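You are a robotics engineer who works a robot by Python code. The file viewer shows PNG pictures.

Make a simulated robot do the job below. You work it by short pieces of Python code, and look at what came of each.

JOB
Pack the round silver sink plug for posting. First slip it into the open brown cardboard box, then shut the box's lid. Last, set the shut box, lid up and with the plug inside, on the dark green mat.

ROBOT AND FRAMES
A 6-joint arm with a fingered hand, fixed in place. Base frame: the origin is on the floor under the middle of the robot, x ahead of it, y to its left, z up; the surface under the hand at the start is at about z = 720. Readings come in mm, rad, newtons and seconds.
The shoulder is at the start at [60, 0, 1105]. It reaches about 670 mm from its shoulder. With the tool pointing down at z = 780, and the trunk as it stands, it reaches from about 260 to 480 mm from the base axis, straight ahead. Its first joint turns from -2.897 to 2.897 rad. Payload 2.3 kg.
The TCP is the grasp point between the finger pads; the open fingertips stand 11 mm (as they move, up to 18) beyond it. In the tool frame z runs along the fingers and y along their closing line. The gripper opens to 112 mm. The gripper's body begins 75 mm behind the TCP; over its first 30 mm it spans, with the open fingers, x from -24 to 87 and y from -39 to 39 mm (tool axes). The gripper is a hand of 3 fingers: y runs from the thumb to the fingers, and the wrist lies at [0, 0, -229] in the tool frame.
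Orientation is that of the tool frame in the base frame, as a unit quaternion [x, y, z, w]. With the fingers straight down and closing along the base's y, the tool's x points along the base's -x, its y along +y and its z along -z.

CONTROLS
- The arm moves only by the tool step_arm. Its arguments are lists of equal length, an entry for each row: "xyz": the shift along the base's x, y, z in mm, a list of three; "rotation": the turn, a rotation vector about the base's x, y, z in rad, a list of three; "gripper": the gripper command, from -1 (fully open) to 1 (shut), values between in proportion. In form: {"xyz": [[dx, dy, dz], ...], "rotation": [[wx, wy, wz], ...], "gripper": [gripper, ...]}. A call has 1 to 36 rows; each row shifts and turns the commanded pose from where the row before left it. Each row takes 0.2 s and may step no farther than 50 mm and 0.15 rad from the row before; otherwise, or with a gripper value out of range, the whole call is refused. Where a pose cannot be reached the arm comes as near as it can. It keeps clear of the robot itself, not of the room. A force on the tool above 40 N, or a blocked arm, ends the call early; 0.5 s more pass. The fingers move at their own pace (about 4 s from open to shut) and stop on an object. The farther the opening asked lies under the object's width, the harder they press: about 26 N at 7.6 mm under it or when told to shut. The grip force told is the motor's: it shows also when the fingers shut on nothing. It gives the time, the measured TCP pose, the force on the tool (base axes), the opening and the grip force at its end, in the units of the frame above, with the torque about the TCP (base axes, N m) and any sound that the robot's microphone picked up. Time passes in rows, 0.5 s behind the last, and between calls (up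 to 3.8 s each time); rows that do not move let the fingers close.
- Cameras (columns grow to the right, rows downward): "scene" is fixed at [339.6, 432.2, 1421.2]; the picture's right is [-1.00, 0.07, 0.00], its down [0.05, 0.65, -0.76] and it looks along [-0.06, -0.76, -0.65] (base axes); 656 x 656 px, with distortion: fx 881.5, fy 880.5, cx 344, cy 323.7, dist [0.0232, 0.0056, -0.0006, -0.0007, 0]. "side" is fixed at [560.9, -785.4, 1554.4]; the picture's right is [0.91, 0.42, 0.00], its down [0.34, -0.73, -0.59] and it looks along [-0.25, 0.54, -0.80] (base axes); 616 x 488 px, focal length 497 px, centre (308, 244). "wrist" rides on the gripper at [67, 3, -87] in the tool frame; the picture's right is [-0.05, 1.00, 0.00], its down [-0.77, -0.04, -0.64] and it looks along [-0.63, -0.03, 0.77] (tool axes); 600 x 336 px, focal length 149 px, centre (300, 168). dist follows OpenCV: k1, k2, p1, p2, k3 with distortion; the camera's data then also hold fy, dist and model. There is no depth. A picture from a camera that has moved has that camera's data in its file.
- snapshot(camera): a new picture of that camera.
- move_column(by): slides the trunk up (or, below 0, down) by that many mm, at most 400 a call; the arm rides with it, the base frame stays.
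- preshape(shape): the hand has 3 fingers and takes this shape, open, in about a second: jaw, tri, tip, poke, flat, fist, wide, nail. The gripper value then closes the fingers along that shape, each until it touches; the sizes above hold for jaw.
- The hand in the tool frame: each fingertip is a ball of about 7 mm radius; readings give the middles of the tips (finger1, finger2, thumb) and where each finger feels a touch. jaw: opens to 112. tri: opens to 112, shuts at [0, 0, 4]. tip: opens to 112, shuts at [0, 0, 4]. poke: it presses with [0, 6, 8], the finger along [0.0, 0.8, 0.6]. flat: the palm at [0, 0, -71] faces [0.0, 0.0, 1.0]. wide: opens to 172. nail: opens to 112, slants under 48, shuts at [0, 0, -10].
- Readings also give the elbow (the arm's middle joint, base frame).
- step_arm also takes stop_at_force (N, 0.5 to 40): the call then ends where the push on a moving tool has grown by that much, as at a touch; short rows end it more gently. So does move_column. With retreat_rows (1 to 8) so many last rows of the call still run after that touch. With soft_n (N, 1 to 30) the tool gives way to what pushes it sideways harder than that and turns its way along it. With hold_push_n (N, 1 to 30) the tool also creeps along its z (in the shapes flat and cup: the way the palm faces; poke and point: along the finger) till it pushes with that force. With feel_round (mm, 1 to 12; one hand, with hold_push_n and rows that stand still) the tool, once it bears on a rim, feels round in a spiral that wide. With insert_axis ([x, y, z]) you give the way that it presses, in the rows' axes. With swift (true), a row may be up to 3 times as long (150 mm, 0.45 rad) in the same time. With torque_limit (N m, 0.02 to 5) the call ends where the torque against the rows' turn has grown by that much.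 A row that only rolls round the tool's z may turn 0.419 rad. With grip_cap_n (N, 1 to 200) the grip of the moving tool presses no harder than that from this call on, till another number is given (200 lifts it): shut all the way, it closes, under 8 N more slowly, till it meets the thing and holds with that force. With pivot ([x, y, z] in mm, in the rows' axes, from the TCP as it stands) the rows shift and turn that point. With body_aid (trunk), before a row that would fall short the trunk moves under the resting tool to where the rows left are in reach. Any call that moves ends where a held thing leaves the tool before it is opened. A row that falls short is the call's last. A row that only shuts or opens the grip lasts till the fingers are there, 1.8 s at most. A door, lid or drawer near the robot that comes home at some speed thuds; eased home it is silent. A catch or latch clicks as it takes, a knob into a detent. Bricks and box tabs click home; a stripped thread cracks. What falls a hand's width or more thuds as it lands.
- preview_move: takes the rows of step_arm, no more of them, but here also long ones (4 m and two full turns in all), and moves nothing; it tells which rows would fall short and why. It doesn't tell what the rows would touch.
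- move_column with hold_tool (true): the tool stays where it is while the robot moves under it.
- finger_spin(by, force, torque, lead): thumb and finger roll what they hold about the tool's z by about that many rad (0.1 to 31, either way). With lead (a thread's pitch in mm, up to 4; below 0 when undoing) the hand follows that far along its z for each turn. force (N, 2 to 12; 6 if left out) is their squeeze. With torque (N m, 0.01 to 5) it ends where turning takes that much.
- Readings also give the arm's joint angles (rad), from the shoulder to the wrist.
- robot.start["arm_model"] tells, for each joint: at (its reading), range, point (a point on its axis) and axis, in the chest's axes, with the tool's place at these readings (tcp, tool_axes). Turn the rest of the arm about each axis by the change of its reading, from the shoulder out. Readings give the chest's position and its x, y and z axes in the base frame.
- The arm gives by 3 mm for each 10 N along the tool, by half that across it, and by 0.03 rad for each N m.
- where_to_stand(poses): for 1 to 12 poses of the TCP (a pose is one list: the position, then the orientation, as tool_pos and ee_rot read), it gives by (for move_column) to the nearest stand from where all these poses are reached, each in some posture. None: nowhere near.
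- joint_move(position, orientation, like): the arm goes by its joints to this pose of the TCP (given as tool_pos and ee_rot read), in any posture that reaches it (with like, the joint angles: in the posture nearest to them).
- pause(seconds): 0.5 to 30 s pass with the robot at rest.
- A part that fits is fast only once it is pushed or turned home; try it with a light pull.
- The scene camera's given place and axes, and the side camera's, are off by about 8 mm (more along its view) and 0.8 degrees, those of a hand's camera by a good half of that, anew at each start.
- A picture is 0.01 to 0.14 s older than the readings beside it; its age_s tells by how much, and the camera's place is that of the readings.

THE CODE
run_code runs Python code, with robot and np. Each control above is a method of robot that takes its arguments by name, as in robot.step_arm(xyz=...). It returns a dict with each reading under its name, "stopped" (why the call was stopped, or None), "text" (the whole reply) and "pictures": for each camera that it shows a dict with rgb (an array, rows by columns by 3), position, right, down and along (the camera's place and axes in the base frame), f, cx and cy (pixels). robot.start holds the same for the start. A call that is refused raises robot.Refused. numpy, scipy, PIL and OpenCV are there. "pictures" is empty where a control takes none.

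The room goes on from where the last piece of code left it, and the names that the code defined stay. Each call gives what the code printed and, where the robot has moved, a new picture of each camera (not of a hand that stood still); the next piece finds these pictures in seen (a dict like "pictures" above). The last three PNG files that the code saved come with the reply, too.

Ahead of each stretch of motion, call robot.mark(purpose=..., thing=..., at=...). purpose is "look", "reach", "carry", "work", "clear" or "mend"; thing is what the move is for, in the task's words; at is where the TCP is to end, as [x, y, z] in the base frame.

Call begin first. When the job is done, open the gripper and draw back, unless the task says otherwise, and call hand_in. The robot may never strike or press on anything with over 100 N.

Request:
begin()

```text
The code runs in /workdir/runs/start0.
time: 0.0
tool_pos: [247.1, -227.7, 1080.0]
ee_rot: [0.001, 1.0, 0.0, 0.001]
contact_force: [0.0, -0.5, 0.1]
moment: [0.03, 0.02, 0.02]
finger_gap: 112.2
grip_force: 0.1
shape: jaw
fingertips: [[9.3, 61.7, 4.6], [-9.9, 62.7, 5.2], [0.5, -63.0, 4.0]]
joint angles: [0.883, 0.236, 0.0, 1.529, -0.494, 1.648, -2.948]
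elbow: [111.3, -63.4, 1319.2]
trunk travel left (down, up): [-460.0, 130.0]
chest position: [-0.6, 0.7, 1105.4]
chest axes: [[1.0, -0.0002, 0.0008], [0.0002, 1.0, -0.0005], [-0.0008, 0.0005, 1.0]]
at 0 s; pictures: scene, wrist, side
```

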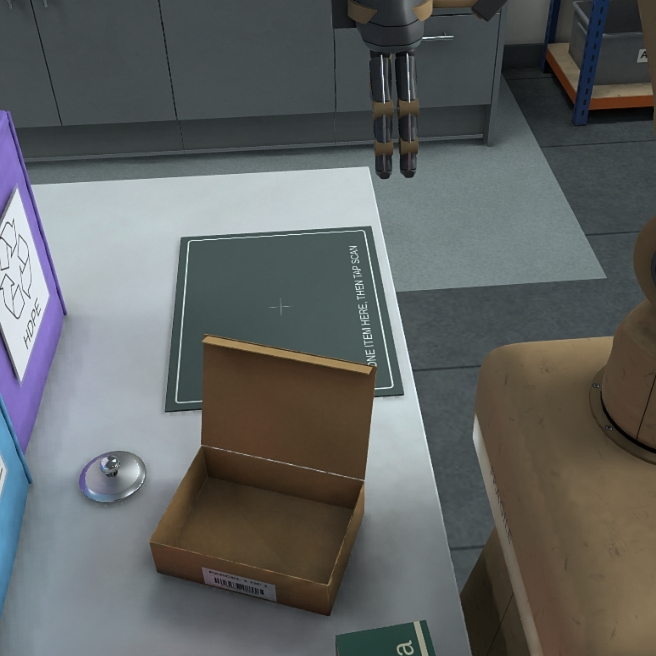

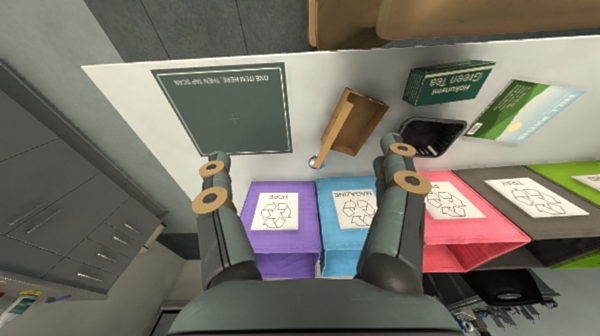

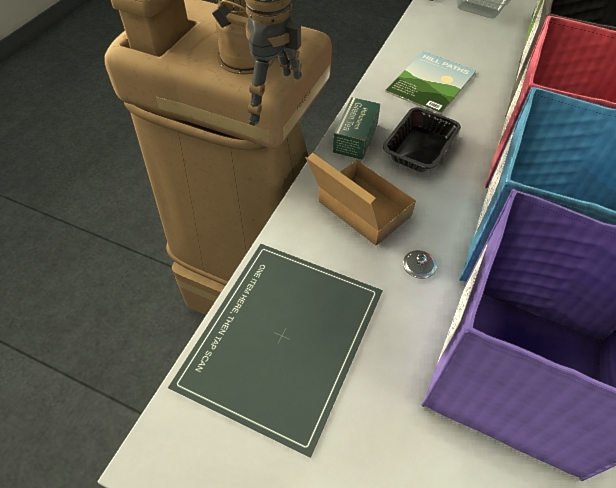

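```python
import cv2, json
from PIL import Image
s=robot.start
for k,v in s.items():
    if k not in('pictures','text'): print(k,v)
for c,p in s['pictures'].items():
    print(c,{k:(v if k!='rgb' else v.shape) for k,v in p.items()})
def crop(p,box,sc,name,grid=None):
    im=Image.fromarray(p['rgb'] if isinstance(p,dict) else p).crop(box)
    im=im.resize((im.width*sc,im.height*sc),Image.BICUBIC)
    im.save(name)
P0=s['pictures']
crop(P0['scene'],(60,310,420,640),3,'a.png')
crop(P0['side'],(290,130,460,300),6,'b.png')
crop(P0['wrist'],(280,60,440,190),6,'c.png')
```

```text
stopped None
time 0.0
tool_pos [247.1, -227.7, 1080.0]
ee_rot [0.001, 1.0, 0.0, 0.001]
contact_force [0.0, -0.5, 0.1]
moment [0.03, 0.02, 0.02]
finger_gap 112.2
grip_force 0.1
shape jaw
fingertips [[9.3, 61.7, 4.6], [-9.9, 62.7, 5.2], [0.5, -63.0, 4.0]]
joint angles [0.883, 0.236, 0.0, 1.529, -0.494, 1.648, -2.948]
elbow [111.3, -63.4, 1319.2]
trunk travel left (down, up) [-460.0, 130.0]
chest position [-0.6, 0.7, 1105.4]
chest axes [[1.0, -0.0002, 0.0008], [0.0002, 1.0, -0.0005], [-0.0008, 0.0005, 1.0]]
arm_model {'at': [0.88226, 0.23597, 0.0, 1.52873, -0.49445, 1.64724, -2.94716], 'range': [[-2.86234, 2.86234], [-1.46608, 2.05949], [0.0, 0.0], [0.03491, 2.56563], [-2.86234, 2.86234], [-2.86234, 2.86234], [-3.00197, 3.00197]], 'point': [[60.7, -0.5, -141.2], [60.9, -0.5, 0.1], [71.1, -13.0, 66.8], [113.5, -64.5, 215.4], [159.4, -120.2, 231.8], [248.9, -229.0, 204.0], [248.9, -228.9, 134.0]], 'axis': [[-0.0008, 0.0005, -1.0], [0.7722, 0.6354, -0.0003], [0.0, 0.0, 0.0], [0.7722, 0.6354, -0.0003], [0.6234, -0.7576, -0.1935], [0.8497, 0.1667, -0.5002], [-0.0001, 0.0006, -1.0]], 'slides': [False, False, False, False, False, False, False], 'tcp': [248.9, -228.8, -24.7], 'tool_axes': [[-1.0, 0.0011, 0.0001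], [0.0011, 1.0, 0.0006], [-0.0001, 0.0006, -1.0]]}
scene {'position': array([ 339.6,  432.2, 1421.2]), 'right': array([-0.9972,  0.0748,  0.    ]), 'down': array([ 0.0488,  0.6505, -0.7579]), 'along': array([-0.0567, -0.7558, -0.6523]), 'f': 881.5, 'cx': 344.0, 'cy': 323.7, 'fy': 880.5, 'dist': array([ 0.0232,  0.0056, -0.0006, -0.0007,  0.    ]), 'model': 'radial', 'age_s': 0.018, 'rgb': (656, 656, 3)}
wrist {'position': array([ 181. , -223.3, 1165.8]), 'right': array([4.51e-02, 9.99e-01, 7.00e-04]), 'down': array([ 0.7699, -0.0352,  0.6372]), 'along': array([ 0.6365, -0.0283, -0.7708]), 'f': 148.6, 'cx': 300.0, 'cy': 168.0, 'age_s': 0.043, 'rgb': (336, 600, 3)}
side {'position': array([ 560.9, -785.4, 1554.4]), 'right': array([0.9079, 0.4191, 0.    ]), 'down': array([ 0.3369, -0.7299, -0.5948]), 'along': array([-0.2493,  0.5401, -0.8039]), 'f': 496.6, 'cx': 308.0, 'cy': 244.0, 'age_s': 0.038, 'rgb': (488, 616, 3)}
at 0 s; pictures: a.png, b.png, c.png
```

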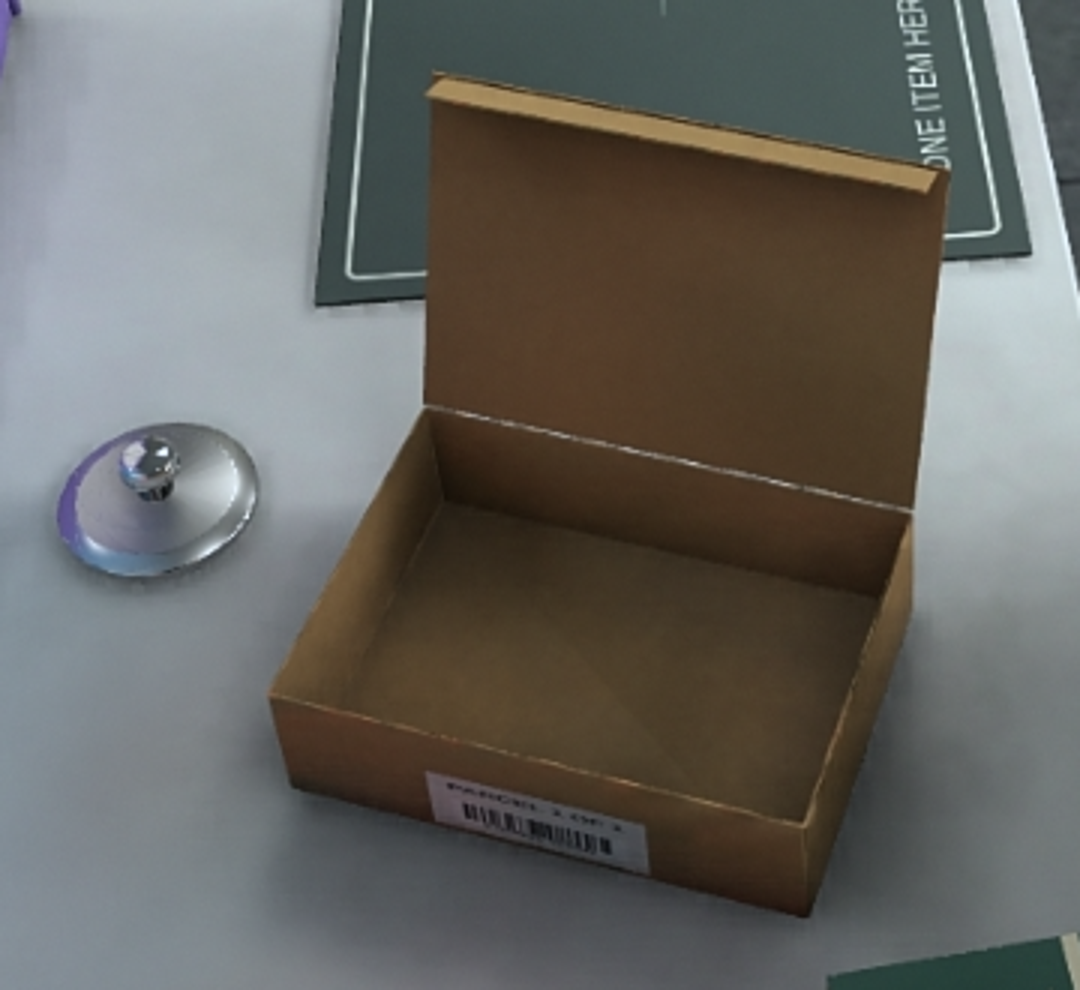

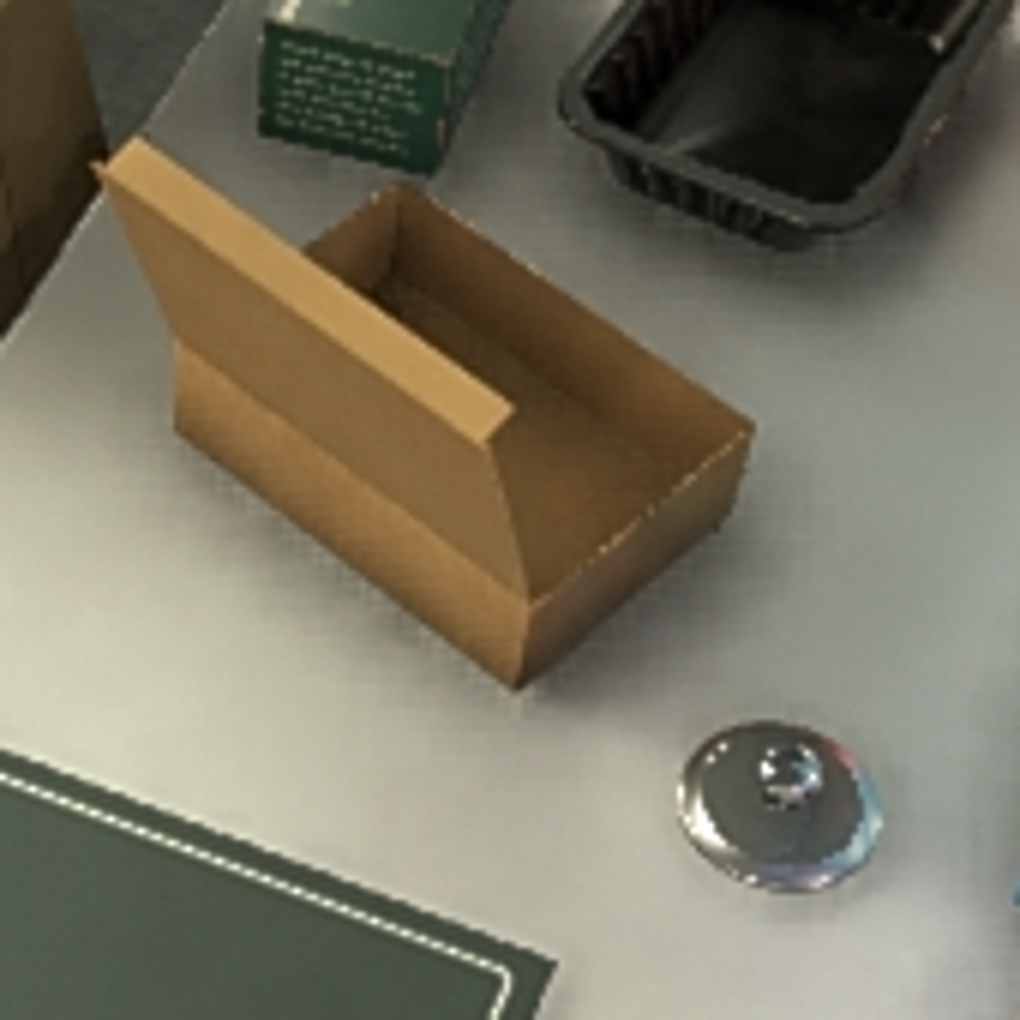

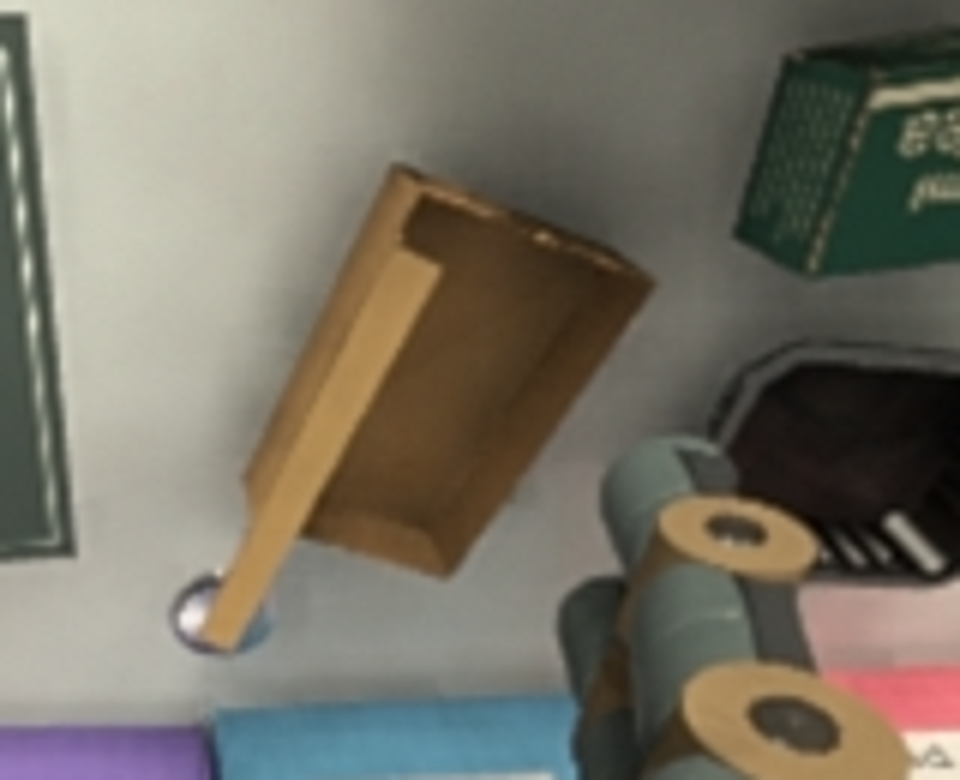

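```python
from scipy.spatial.transform import Rotation as R
from scipy.optimize import least_squares
np.set_printoptions(precision=1,suppress=True,linewidth=150)
def K(p): return np.array([[p['f'],0,p['cx']],[0,p.get('fy',p['f']),p['cy']],[0,0,1]])
def Rm(p): return np.array([p['right'],p['down'],p['along']])
def ray(p,uv):
    d=p.get('dist',None)
    x=cv2.undistortPoints(np.array([[uv]],float),K(p),None if d is None else np.array(d))[0,0]
    v=Rm(p).T@np.array([x[0],x[1],1]); return np.array(p['position']),v/np.linalg.norm(v)
def proj(p,X):
    X=np.atleast_2d(np.array(X,float)); Xc=(X-p['position'])@Rm(p).T
    d=p.get('dist',np.zeros(5))
    return cv2.projectPoints(Xc,np.zeros(3),np.zeros(3),K(p),np.array(d))[0][:,0]
def onz(p,uv,z):
    o,v=ray(p,uv); return o+v*(z-o[2])/v[2]
def tri(obs):
    A=np.zeros((3,3));b=np.zeros(3)
    for p,uv in obs:
        o,v=ray(p,uv);M=np.eye(3)-np.outer(v,v);A+=M;b+=M@o
    X=np.linalg.solve(A,b)
    return X,[ (proj(p,X)[0]-uv).round(1).tolist() for p,uv in obs]
sc=lambda x,y:(60+x/3,310+y/3)
sd=lambda x,y:(290+x/6,130+y/6)
wr=lambda x,y:(280+x/6,60+y/6)
pts={
'hinge_far':dict(scene=sc(425,406),side=sd(530,607)),
'hinge_near':dict(scene=sc(913,512),side=sd(176,340),wrist=wr(412,180)),
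'front_far':dict(scene=sc(270,695),side=sd(756,427),wrist=wr(449,579)),
'front_near':dict(scene=sc(805,824),side=sd(401,180),wrist=wr(657,283)),
'lid_far':dict(scene=sc(433,72),side=sd(486,447)),
'lid_near':dict(scene=sc(950,171),side=sd(92,165)),
'flap_far':dict(scene=sc(426,95),side=sd(517,409),wrist=wr(236,650)),
'flap_near':dict(scene=sc(928,193),side=sd(139,136),wrist=wr(443,268)),
'knob':dict(scene=sc(150,462),side=sd(790,769)),
'plug':dict(scene=sc(158,499),side=sd(781,806),wrist=wr(221,615)),
'mat1':dict(scene=sc(315,305),side=sd(557,962),wrist=wr(75,555)),
'mat2':dict(scene=sc(1031,255),side=(261,244),wrist=(284,62)),
'mat3':dict(scene=(181,237),side=(311,456)),
'mat4':dict(scene=(371,226),side=(169,388),wrist=(150,70)),
'tab':dict(scene=(368,167),side=(98,483),wrist=(81,65)),
}
for k,o in pts.items():
    print(k,*tri([(P0[c],uv) for c,uv in o.items()]))
def tool2base(r,x): return np.array(r['tool_pos'])+R.from_quat(r['ee_rot']).apply(x)
tips=tool2base(s,s['fingertips'])
for c in P0: print(c,proj(P0[c],tips))
crop(P0['scene'],(340,100,460,250),6,'a.png')
crop(P0['side'],(220,30,330,140),8,'b.png')
crop(P0['wrist'],(60,40,460,240),3,'c.png')
```

```text
hinge_far [ 433.5 -161.4  759.3] [[3.1, -0.7], [1.5, 0.3]]
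hinge_near [ 274.9 -104.4  760.6] [[5.2, -1.3], [0.5, 1.4], [0.8, 1.4]]
front_far [476.3 -51.6 758. ] [[1.0, -0.7], [0.4, 0.4], [0.3, -0.0]]
front_near [318.4   7.4 762.3] [[3.1, -0.6], [0.7, 0.5], [0.1, 0.4]]
lid_far [ 420.  -198.6  873.3] [[4.2, -0.9], [2.2, 0.5]]
lid_near [ 262.6 -140.9  875.1] [[5.0, -1.9], [2.3, 0.9]]
flap_far [ 422.7 -184.3  876.9] [[2.6, -1.2], [1.3, 0.6], [0.3, -0.1]]
flap_near [ 271.2 -126.9  879.3] [[4.5, -1.4], [1.5, 0.9], [0.2, 0.5]]
knob [ 530.3 -168.1  731.2] [[1.4, -0.2], [0.7, 0.1]]
plug [ 531.6 -171.2  710.9] [[1.2, -1.9], [0.5, 0.9], [0.7, -0.2]]
mat1 [ 483.8 -261.1  709.1] [[2.8, -1.9], [0.9, 1.3], [0.8, 0.1]]
mat2 [ 214.  -263.1  712.8] [[5.2, -1.8], [1.4, 1.2], [0.6, 1.2]]
mat3 [ 486.  -599.4  707. ] [[3.8, -0.7], [3.2, 0.9]]
mat4 [ 216.  -604.5  712.6] [[5.2, -3.2], [2.0, 1.7], [2.5, 1.4]]
tab [ 200.4 -776.9  706.7] [[6.7, -3.2], [2.8, 2.0], [4.0, 2.6]]
scene [[417.1 153.4]
 [392.6 155.7]
 [388.1  81.5]]
wrist [[385.1 145.5]
 [378.3 166.2]
 [215.1 162.2]]
side [[287.1  72.7]
 [298.2  75.7]
 [254.9 119.9]]
at 0 s; pictures: a.png, b.png, c.png
```

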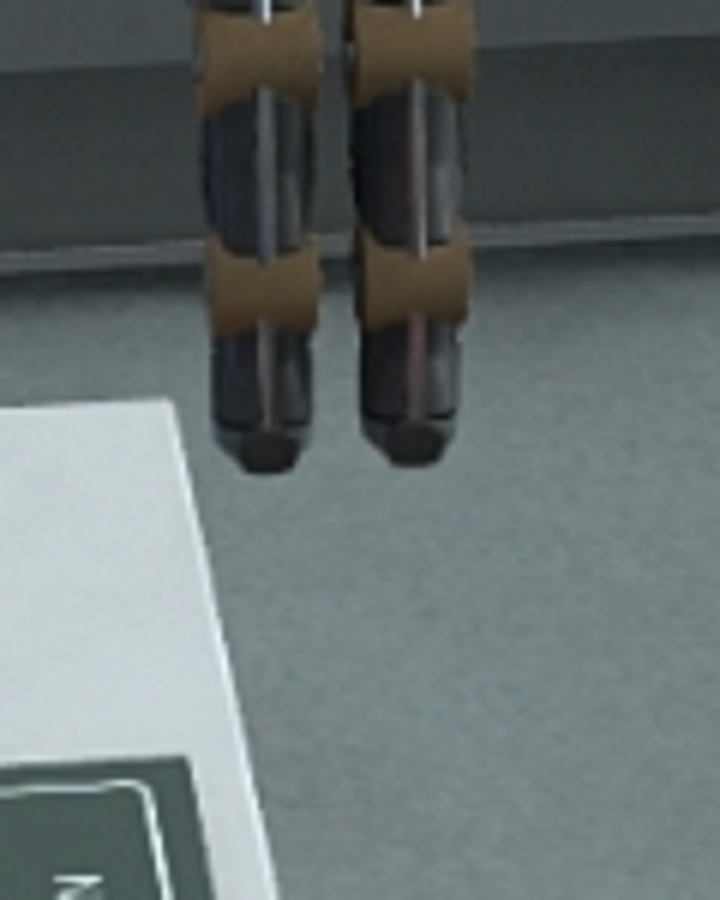

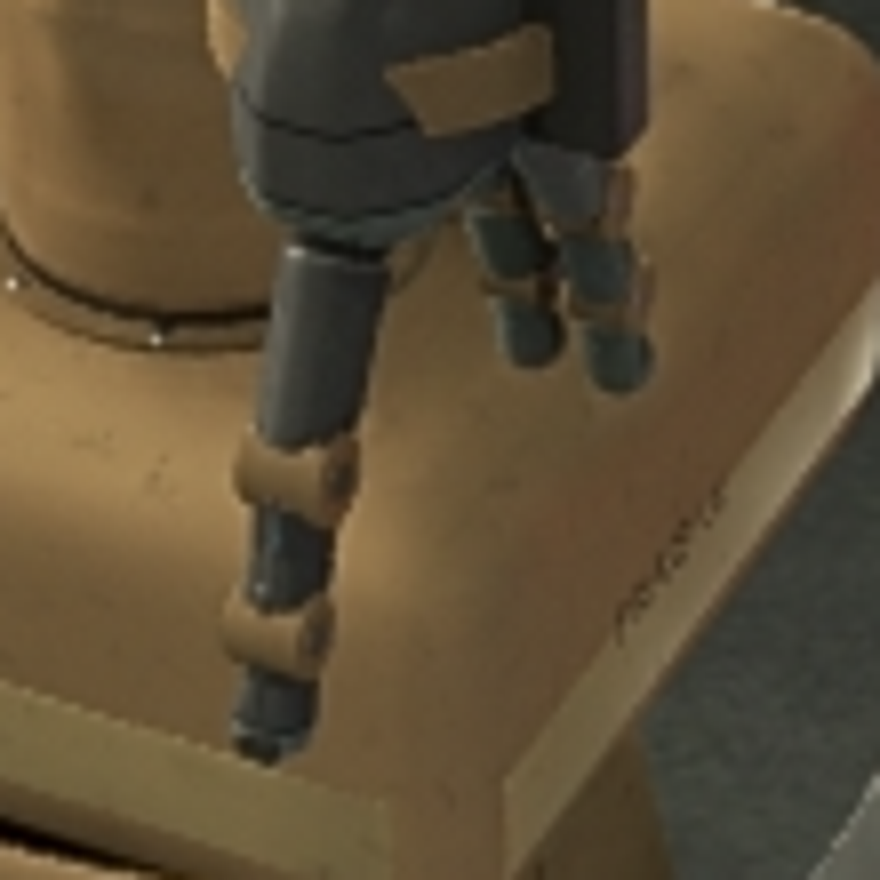

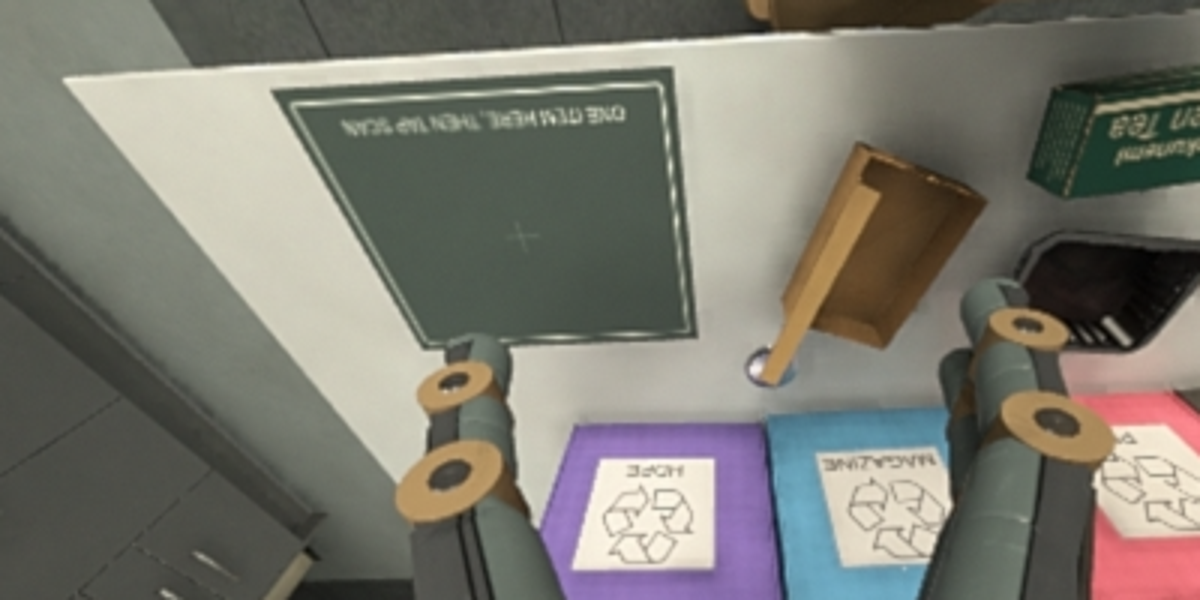

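```python
import copy
def adj(p,d):
    q=dict(p); M=Rm(p)
    q['position']=np.array(p['position'])+M.T@d[:3]
    M2=R.from_rotvec(d[3:]).as_matrix()@M
    q['right'],q['down'],q['along']=M2
    return q
# observations: name -> list of (camname, picture, uv)
OBS={k:[(c,P0[c],uv) for c,uv in o.items()] for k,o in pts.items()}
OBS['mat2']=[('scene',P0['scene'],sc(1031,255)),('side',P0['side'],(261,244)),('wrist',P0['wrist'],(60+673/3,40+67/3))]
OBS['mat3']=[('scene',P0['scene'],(181,237)),('side',P0['side'],(311.5,456.5)),('wrist',P0['wrist'],(60+421/3,40+350/3))]
OBS['mat4']=[('scene',P0['scene'],(371.5,226.5)),('side',P0['side'],(169,388)),('wrist',P0['wrist'],(60+271/3,40+90/3))]
OBS['tab']=[('scene',P0['scene'],(369,166.7)),('side',P0['side'],(98,483)),('wrist',P0['wrist'],(60+62/3,40+78/3))]
OBS['cross']=[('scene',P0['scene'],(280.7,306.5)),('side',P0['side'],(282.5,336)),('wrist',P0['wrist'],(60+522/3,40+236/3))]
OBS['f1']=[('scene',P0['scene'],(408.4,168.5)),('side',P0['side'],(220+531/8,30+336/8)),('wrist',P0['wrist'],(60+992/3,40+310/3))]
OBS['f2']=[('scene',P0['scene'],(384,169.5)),('side',P0['side'],(220+621/8,30+361/8))]
OBS['th']=[('side',P0['side'],(220+270/8,30+724/8)),('wrist',P0['wrist'],(60+480/3,40+362/3))]
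KNOWN={'f1':tips[0],'f2':tips[1],'th':tips[2]}
LEVEL=[['mat1','mat2','mat3','mat4','cross'],['hinge_far','hinge_near','front_far','front_near']]
def bundle(OBS,KNOWN,LEVEL,verbose=True):
    names=list(OBS); cams=['scene','side','wrist']
    X0=np.array([KNOWN[n] if n in KNOWN else tri([(p,uv) for c,p,uv in OBS[n]])[0] for n in names])
    def f(x):
        D={c:x[6*i:6*i+6]*[1,1,1,.001,.001,.001] for i,c in enumerate(cams)}
        X=dict(zip(names,x[18:].reshape(-1,3))); r=[]
        for c in cams:
            k=0.55 if c=='wrist' else 1
            r+=list(D[c]/(k*np.array([5,5,8,.009,.009,.009])))
        for n in names:
            for c,p,uv in OBS[n]:
                r+=list((proj(adj(p,D[c]),X[n])[0]-uv)/(1.3 if n in KNOWN else 0.6))
            if n in KNOWN: r+=list((X[n]-KNOWN[n])/1.0)
        for g in LEVEL:
            z=np.array([X[n][2] for n in g]); r+=list((z-z.mean())/0.5)
        return np.array(r)
    sol=least_squares(f,np.r_[np.zeros(18),X0.ravel()],loss='soft_l1')
    x=sol.x
    D={c:x[6*i:6*i+6]*[1,1,1,.001,.001,.001] for i,c in enumerate(cams)}
    X=dict(zip(names,x[18:].reshape(-1,3)))
    if verbose:
        print('cost',sol.cost)
        for c in cams: print(c,D[c][:3],np.degrees(D[c][3:]).round(2).tolist())
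        for n in names: print(n,X[n],[(proj(adj(p,D[c]),X[n])[0]-uv).round(1).tolist() for c,p,uv in OBS[n]])
    return D,X
D,X=bundle(OBS,KNOWN,LEVEL)
C0={c:adj(P0[c],D[c]) for c in P0}
for a,b in [('hinge_far','hinge_near'),('front_far','front_near'),('hinge_far','front_far'),('hinge_near','front_near'),('hinge_far','lid_far'),('hinge_near','lid_near'),('lid_far','flap_far'),('lid_near','flap_near')]:
    d=X[b]-X[a];print(a,b,d,np.linalg.norm(d).round(1),np.degrees(np.arctan2(d[1],d[0])).round(1))
crop(P0['scene'],(70,440,160,515),10,'a.png')
crop(P0['side'],(395,240,445,290),16,'b.png')
crop(P0['side'],(380,0,616,488),2,'c.png')
```

```text
cost 13.020487543511443
scene [ 1.9 -9.2 -6.2] [-0.08, -0.25, -0.65]
side [ 1.3 -2.   3.3] [0.11, 0.08, -0.04]
wrist [-3.7  0.8 -0.1] [0.27, -0.1, -0.11]
hinge_far [ 432.4 -168.5  767.1] [[0.2, 0.0], [0.5, 0.2]]
hinge_near [ 275.3 -109.2  767. ] [[0.2, -0.0], [-0.1, 0.7], [0.6, 1.1]]
front_far [474.7 -57.8 766.8] [[-0.1, -0.2], [-0.2, -0.9], [0.1, 0.1]]
front_near [318.1   1.4 767.2] [[-0.1, 0.2], [-0.1, 0.2], [-0.2, -0.2]]
lid_far [ 418.7 -206.   881.3] [[0.2, -0.1], [0.6, 0.1]]
lid_near [ 261.3 -146.4  880.8] [[0.2, -0.1], [0.4, 0.1]]
flap_far [ 420.3 -190.9  884.9] [[-0.2, 0.2], [-0.5, -0.4], [-0.8, 0.2]]
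flap_near [ 270.  -132.3  885.7] [[-0.3, 0.0], [-0.3, -0.2], [-0.0, -0.3]]
knob [ 528.2 -175.9  740.4] [[-0.1, 0.0], [-0.2, -0.0]]
plug [ 529.2 -176.7  720.1] [[-0.1, -0.0], [-0.2, 0.0], [0.2, -0.1]]
mat1 [ 481.6 -265.1  720.1] [[0.1, -0.4], [0.1, -0.3], [0.3, 0.4]]
mat2 [ 214.  -265.8  720.3] [[0.1, -0.0], [0.4, 0.0], [-0.2, -0.1]]
mat3 [ 482.2 -602.6  720.4] [[-0.0, 0.0], [-0.3, 0.1], [0.7, 0.1]]
mat4 [ 214.  -603.7  720.3] [[-0.3, 0.0], [-0.1, -0.1], [-0.1, -0.2]]
tab [ 198.6 -774.9  716.2] [[0.1, -0.1], [0.1, 0.0], [0.0, -0.0]]
cross [ 347.8 -435.5  720.5] [[0.1, 0.4], [-0.1, 0.3], [-0.1, 0.1]]
f1 [ 237.9 -165.6 1075.2] [[0.1, -0.7], [0.4, 0.1], [-0.2, -0.1]]
f2 [ 257.1 -165.1 1074.9] [[0.1, 0.1], [0.2, 0.0]]
th [ 246.6 -290.8 1075.8] [[0.5, -0.6], [-0.2, -0.2]]
hinge_far hinge_near [-157.1   59.3   -0. ] 167.9 159.3
front_far front_near [-156.5   59.2    0.4] 167.4 159.3
hinge_far front_far [ 42.3 110.7  -0.3] 118.5 69.1
hinge_near front_near [ 42.8 110.6   0.2] 118.6 68.8
hinge_far lid_far [-13.7 -37.5 114.2] 121.0 -110.0
hinge_near lid_near [-14.  -37.3 113.8] 120.5 -110.6
lid_far flap_far [ 1.6 15.2  3.6] 15.7 83.8
lid_near flap_near [ 8.7 14.1  4.9] 17.3 58.3
at 0 s; pictures: a.png, b.png, c.png
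```

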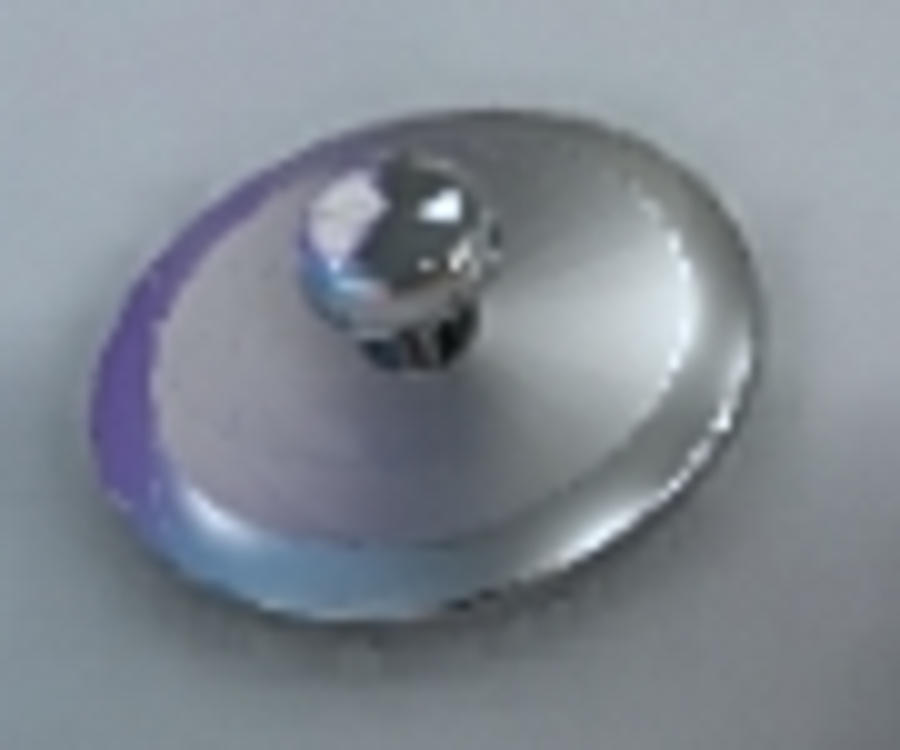

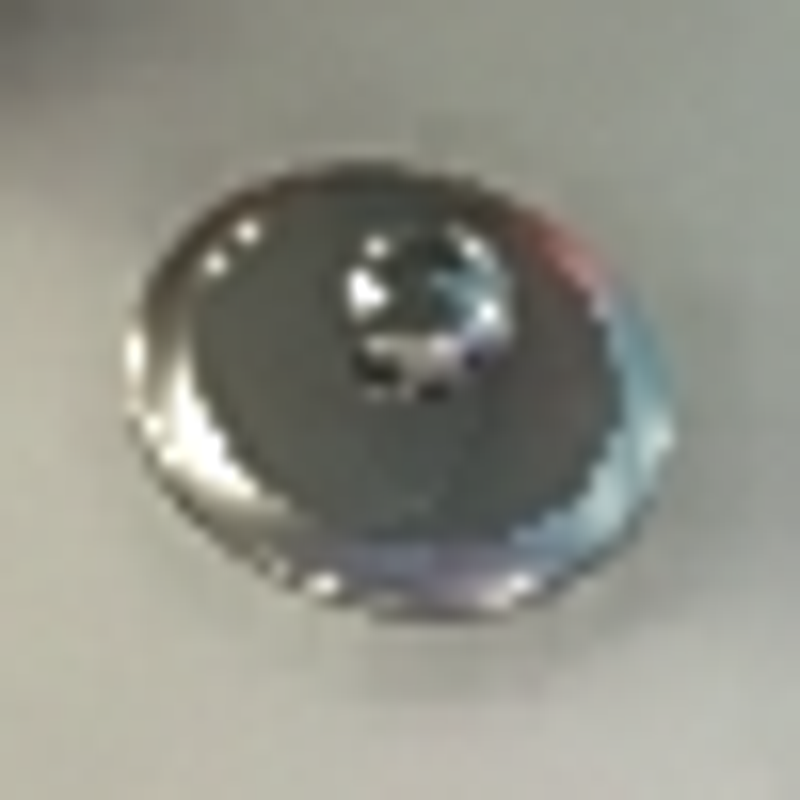

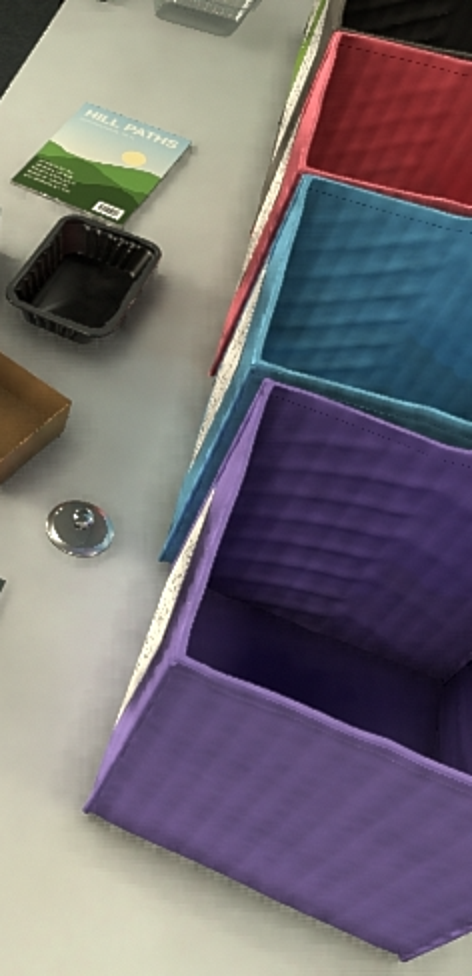

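```python
S,Sd,W=C0['scene'],C0['side'],C0['wrist']
print('knob',tri([(S,(70+39.8,440+24.2)),(Sd,(395+430/16,240+300/16))]))
print('disc',tri([(S,(70+42.7,440+36.4)),(Sd,(395+400/16,240+388/16))]))
print('disc top',tri([(S,(70+42.3,440+34.0)),(Sd,(395+408/16,240+362/16))]))
for uv in [(79,482),(146.5,473),(120,450.8),(106,502)]: print(onz(S,uv,721))
for uv in [(99.7,465),(120,463.5)]: print(onz(S,uv,740))
print('purple bottom', tri([(S,(66,315)),(Sd,(422,405)),(W,(60+575/3,40+425/3))]))
print('purple top', tri([(S,(8,111)),(Sd,(467,329))]))
print('blue bottom', tri([(S,(31,483)),(Sd,(460,280)),(W,(60+768/3,40+418/3))]))
print('box bottom', tri([(Sd,sd(175,428)),(W,wr(395,162)),(S,sc(911,606))]))
for n,uv in [('front_far',sc(291,786)),('front_near',sc(809,917))]:
    o,v=ray(S,uv); t=np.dot(X[n][:2]-o[:2],v[:2])/np.dot(v[:2],v[:2]); print(n,o+t*v)
print('tea',tri([(S,(336,635)),(Sd,sd(452,58)),(W,(60+1068/3,40+197/3))]),tri([(S,(427,621)),(Sd,sd(265,22)),(W,wr(872,75))]))
for uv in [(384,148),(428,169),(461,124),(415,107)]: print('tray',onz(Sd,uv,760))
for uv in [(287,140),(330,60),(105,55)]: print('platform',onz(Sd,uv,940))
AM=s['arm_model']
def fk(q,chest=np.array([-0.6,0.7,1105.4])):
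    Rr=np.eye(3);t=np.zeros(3);P=[]
    for i in range(7):
        a=np.array(AM['axis'][i]);p=np.array(AM['point'][i])
        P.append(Rr@p+t+chest)
        if np.linalg.norm(a)<.5: continue
        Ri=R.from_rotvec(a/np.linalg.norm(a)*(q[i]-AM['at'][i])).as_matrix()
        t=Rr@(p-Ri@p)+t;Rr=Rr@Ri
    return Rr@AM['tcp']+t+chest,Rr@np.array(AM['tool_axes']).T,P
def ik(pos,rot,q0,chest=np.array([-0.6,0.7,1105.4])):
    def f(q):
        p,M,_=fk(q,chest);return np.r_[p-pos,200*(R.from_matrix(M)*rot.inv()).as_rotvec(),0.01*(q-q0)]
    r=least_squares(f,np.array(q0,float));return r.x,np.linalg.norm(r.fun[:6])
def ori(yaw,tilt):
    # tool x heads to azimuth yaw (deg); fingers lean by tilt (deg) toward tool x
    return R.from_euler('z',yaw,degrees=True)*R.from_euler('y',-tilt,degrees=True)*R.from_euler('x',180,degrees=True)
q=np.array(s['joint angles']); q0=q.copy(); q0[6]=0.2
for pos,yaw,t in [((528,-176,742),-20.7,18),((528,-176,742),-20.7,20),((528,-176,742),-20.7,22),((528,-176,742),-20.7,25),((375,-83,745),-20.7,22),((340,-150,870),-20.7,0),((348,-435,750),-56,22),((345,-410,750),-56,22)]:
    qq,e=ik(np.array(pos),ori(yaw,t),q0); print(pos,yaw,t,qq.round(2).tolist(),round(e,1))
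    print(robot.where_to_stand(poses=[list(pos)+ori(yaw,t).as_quat().tolist()])['text'])
```

```text
knob (array([ 528.9, -176.4,  739.6]), [[-0.4, 0.0], [-0.2, -0.1]])
disc (array([ 529.1, -176.5,  720.2]), [[-0.1, -0.0], [-0.1, -0.0]])
disc top (array([ 528.8, -175.7,  724.9]), [[-0.3, 0.0], [-0.2, -0.0]])
[ 562.2 -171.7  721. ]
[ 494.5 -177.2  721. ]
[ 525.  -210.4  721. ]
[ 531.7 -143.3  721. ]
[ 538.5 -175.9  740. ]
[ 518.2 -176.   740. ]
purple bottom (array([ 618. , -449.3,  718.6]), [[-0.3, -1.3], [0.4, 0.1], [0.2, -0.4]])
purple top (array([ 619.6, -447.3,  998.1]), [[-1.3, -0.1], [-1.1, -0.1]])
blue bottom (array([ 613.2, -178.3,  720.4]), [[-1.7, -2.1], [0.7, -0.4], [0.1, -0.9]])
box bottom (array([ 275.7, -107.3,  720.7]), [[0.2, -0.2], [-0.3, -0.0], [0.3, 0.2]])
front_far [475.  -57.7 719.4]
front_near [317.7   1.4 718.5]
tea (array([314.9,  58. , 781.7]), [[1.0, 1.1], [-0.4, -0.4], [-0.8, 0.7]]) (array([241.8,  49.5, 778.8]), [[-1.4, 0.1], [-0.1, -0.2], [0.1, -0.4]])
tray [358.5  72.2 760. ]
tray [470.5  49.  760. ]
tray [498.9 229.  760. ]
tray [378.8 244.2 760. ]
platform [ 237.6 -175.2  940. ]
platform [210.5  85.1 940. ]
platform [-232.9  -98.4  940. ]
(528, -176, 742) -20.7 18 [0.36, 1.77, 0.0, 0.27, -0.23, 0.88, 1.34] 6.9
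by: None
(528, -176, 742) -20.7 20 [0.36, 1.78, -0.0, 0.27, -0.22, 0.85, 1.35] 2.3
by: None
(528, -176, 742) -20.7 22 [0.36, 1.68, -0.0, 0.5, -0.17, 0.67, 1.4] 0.0
by: -100.0
(528, -176, 742) -20.7 25 [0.36, 1.59, 0.0, 0.73, -0.11, 0.45, 1.46] 0.0
by: -100.0
(375, -83, 745) -20.7 22 [0.22, 1.16, 0.0, 2.03, 0.25, -0.5, 1.72] 0.0
by: 0.0
(340, -150, 870) -20.7 0 [0.49, 0.72, -0.0, 1.82, -0.18, 0.69, 1.26] 0.0
by: 0.0
(348, -435, 750) -56 22 [0.99, 1.77, -0.0, 0.27, 3.35, -0.79, -1.38] 11.3
by: None
(345, -410, 750) -56 22 [0.96, 1.61, -0.0, 0.61, 3.29, -0.62, -1.39] 0.0
by: -100.0
at 0 s; pictures: scene, wrist, side
```

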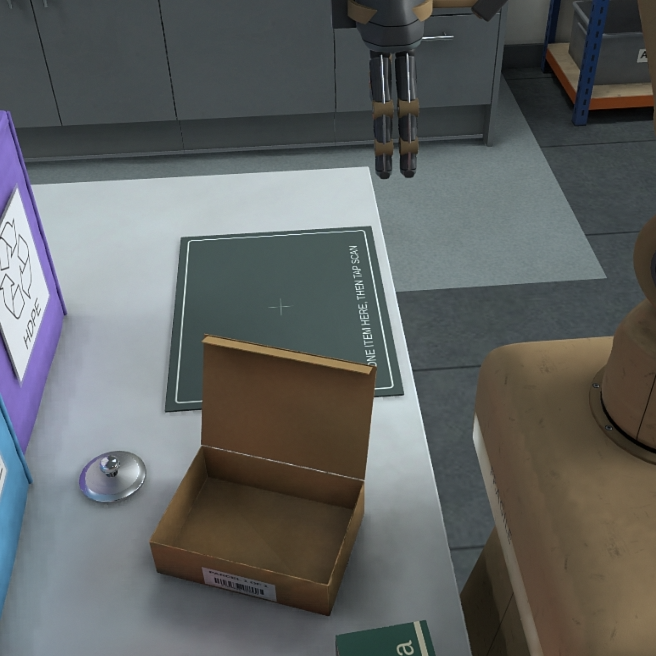

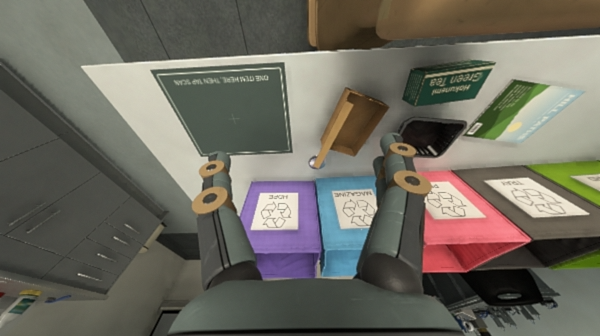

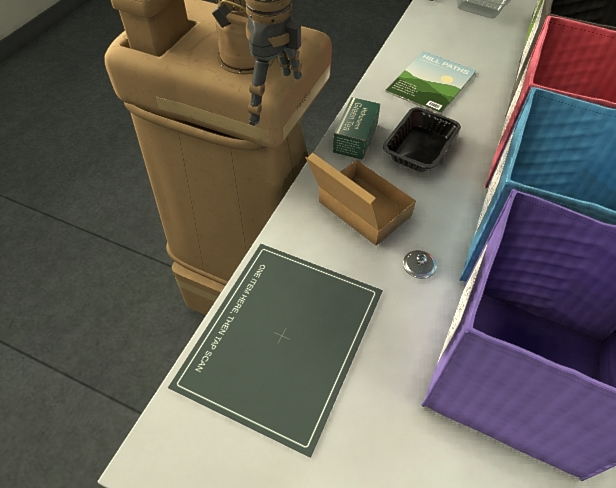

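```python
print('platform corner',tri([(S,(495,352)),(Sd,(283,118))]), tri([(S,(474,420)),(Sd,(284,128))]))
for dz in (-100,-130,-160):
    ch=np.array([-0.6,0.7,1105.4+dz]); print(dz)
    for pos,yaw,t in [((529,-176,742),-20.7,16),((529,-176,742),-20.7,18),((529,-176,742),-20.7,20),((520,-170,820),-20.7,20),((375,-83,745),-20.7,20),((375,-83,745),-20.7,15),((340,-150,870),-20.7,0),((400,-10,780),-20.7,0),((348,-435,750),-56,22),((345,-410,750),-56,18),((340,-400,750),-56,15)]:
        qq,e=ik(np.array(pos),ori(yaw,t),np.array([.3,1.2,0,1.2,-.2,.8,1.3]),ch); print('  ',pos,yaw,t,qq.round(2).tolist(),round(e,1))
for t in (16,18,20,21,22):
    print(t,robot.where_to_stand(poses=[[529,-176,745]+ori(-20.7,t).as_quat().tolist()])['text'])
```

```text
platform corner (array([ 179.3, -102.4,  924.6]), [[-14.6, 6.9], [-6.0, -3.6]]) (array([183.1, -80.5, 874.1]), [[1.7, -0.8], [0.7, 0.3]])
-100
   (529, -176, 742) -20.7 16 [0.36, 1.41, -0.0, 0.54, -0.29, 1.06, 1.29] 0.0
   (529, -176, 742) -20.7 18 [0.36, 1.33, 0.0, 0.73, -0.24, 0.9, 1.34] 0.0
   (529, -176, 742) -20.7 20 [0.36, 1.27, -0.0, 0.85, -0.2, 0.77, 1.37] 0.0
   (520, -170, 820) -20.7 20 [0.35, 1.01, 0.0, 1.02, -0.24, 0.89, 1.35] 0.0
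   (375, -83, 745) -20.7 20 [0.23, 0.71, -0.0, 2.21, 0.4, -0.15, 1.38] 0.0
   (375, -83, 745) -20.7 15 [0.24, 0.72, 0.0, 2.11, -0.58, 0.07, 2.23] 0.0
   (340, -150, 870) -20.7 0 [0.49, 0.46, 0.0, 1.73, -0.3, 1.11, 1.14] 0.0
   (400, -10, 780) -20.7 0 [0.03, 0.76, -0.0, 1.67, -0.22, 0.82, 1.69] 0.0
   (348, -435, 750) -56 22 [0.99, 1.38, 0.0, 0.6, -0.23, 0.91, 1.32] 0.0
   (345, -410, 750) -56 18 [0.96, 1.29, 0.0, 0.77, -0.24, 0.9, 1.35] 0.0
   (340, -400, 750) -56 15 [0.96, 1.28, -0.0, 0.77, -0.26, 0.97, 1.34] 0.0
-130
   (529, -176, 742) -20.7 16 [0.36, 1.31, -0.0, 0.6, -0.3, 1.11, 1.27] 0.0
   (529, -176, 742) -20.7 18 [0.36, 1.24, -0.0, 0.77, -0.26, 0.96, 1.32] 0.0
   (529, -176, 742) -20.7 20 [0.36, 1.19, 0.0, 0.89, -0.22, 0.83, 1.36] 0.0
   (520, -170, 820) -20.7 20 [0.35, 0.96, -0.0, 0.98, -0.27, 1.0, 1.31] 0.0
   (375, -83, 745) -20.7 20 [0.23, 0.58, -0.0, 2.23, 1.26, -0.06, 0.46] 0.0
   (375, -83, 745) -20.7 15 [0.24, 0.6, -0.0, 2.13, -0.26, 0.18, 1.85] 0.0
   (340, -150, 870) -20.7 0 [0.49, 0.4, 0.0, 1.67, -0.35, 1.26, 1.09] 0.0
   (400, -10, 780) -20.7 0 [0.03, 0.68, 0.0, 1.66, -0.25, 0.93, 1.66] 0.0
   (348, -435, 750) -56 22 [0.99, 1.29, -0.0, 0.65, -0.25, 0.96, 1.3] 0.0
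   (345, -410, 750) -56 18 [0.96, 1.21, -0.0, 0.8, -0.26, 0.96, 1.34] 0.0
   (340, -400, 750) -56 15 [0.96, 1.2, -0.0, 0.79, -0.28, 1.04, 1.32] 0.0
-160
   (529, -176, 742) -20.7 16 [0.36, 1.24, -0.0, 0.6, -0.33, 1.19, 1.25] 0.0
   (529, -176, 742) -20.7 18 [0.36, 1.17, 0.0, 0.77, -0.28, 1.04, 1.29] 0.0
   (529, -176, 742) -20.7 20 [0.36, 1.11, 0.0, 0.89, -0.24, 0.91, 1.33] 0.0
   (520, -170, 820) -20.7 20 [0.35, 0.92, -0.0, 0.91, -0.31, 1.13, 1.27] 0.0
   (375, -83, 745) -20.7 20 [0.23, 0.46, 0.0, 2.23, -0.45, 0.13, 2.08] 0.0
   (375, -83, 745) -20.7 15 [0.24, 0.49, 0.0, 2.12, -0.2, 0.31, 1.73] 0.0
   (340, -150, 870) -20.7 0 [0.49, 0.37, -0.0, 1.58, -0.4, 1.41, 1.04] 0.0
   (400, -10, 780) -20.7 0 [0.03, 0.61, -0.0, 1.63, -0.28, 1.06, 1.62] 0.0
   (348, -435, 750) -56 22 [0.99, 1.22, -0.0, 0.64, -0.27, 1.04, 1.28] 0.0
   (345, -410, 750) -56 18 [0.96, 1.14, -0.0, 0.79, -0.29, 1.05, 1.31] 0.0
   (340, -400, 750) -56 15 [0.96, 1.14, -0.0, 0.78, -0.31, 1.13, 1.29] 0.0
16 by: None
18 by: None
20 by: None
21 by: -100.0
22 by: -100.0
at 0 s; pictures: scene, wrist, side
```

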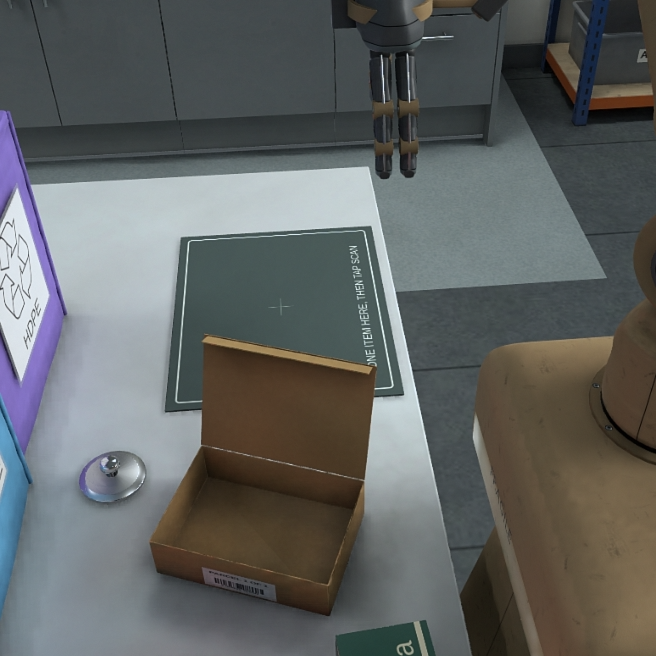

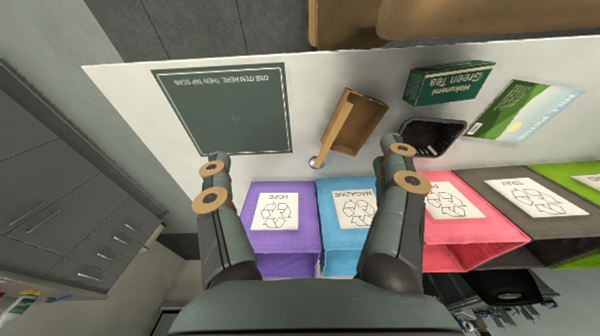

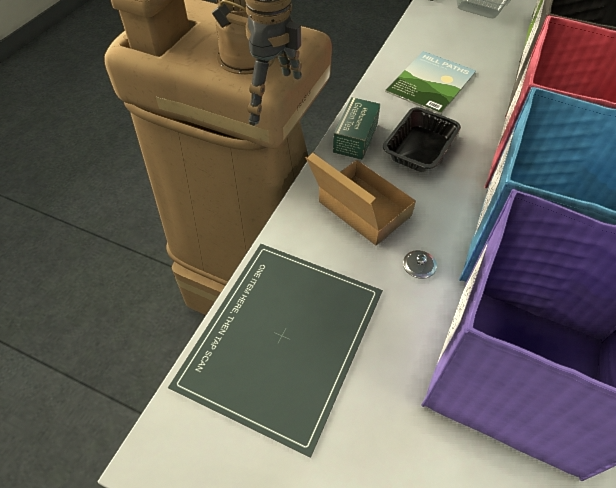

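```python
def overlay(p,box,scl,name,lines=(),dots=()):
    im=np.array(Image.fromarray(p['rgb']).crop(box).resize(((box[2]-box[0])*scl,(box[3]-box[1])*scl),Image.BICUBIC))
    T=lambda Q:((proj(p,Q)-box[:2])*scl).round().astype(np.int32)
    cols=[(255,0,0),(0,255,0),(0,128,255),(255,255,0),(255,0,255),(0,255,255)]
    for i,L in enumerate(lines): cv2.polylines(im,[T(L)],False,cols[i%6],1,cv2.LINE_AA)
    for i,d in enumerate(dots): cv2.circle(im,tuple(int(a) for a in T(d)[0]),4,cols[i%6],1,cv2.LINE_AA)
    Image.fromarray(im).save(name)
L=[[[185,-90,z],[185,90,z]] for z in (880,850,820)]+[[[198,-700,717],[198,300,717]]]
overlay(Sd,(200,20,380,200),6,'a.png',L)
overlay(S,(380,320,656,656),3,'b.png',L)
overlay(W,(280,0,480,100),6,'c.png',L)
```

```text
at 0 s; pictures: a.png, b.png, c.png
```

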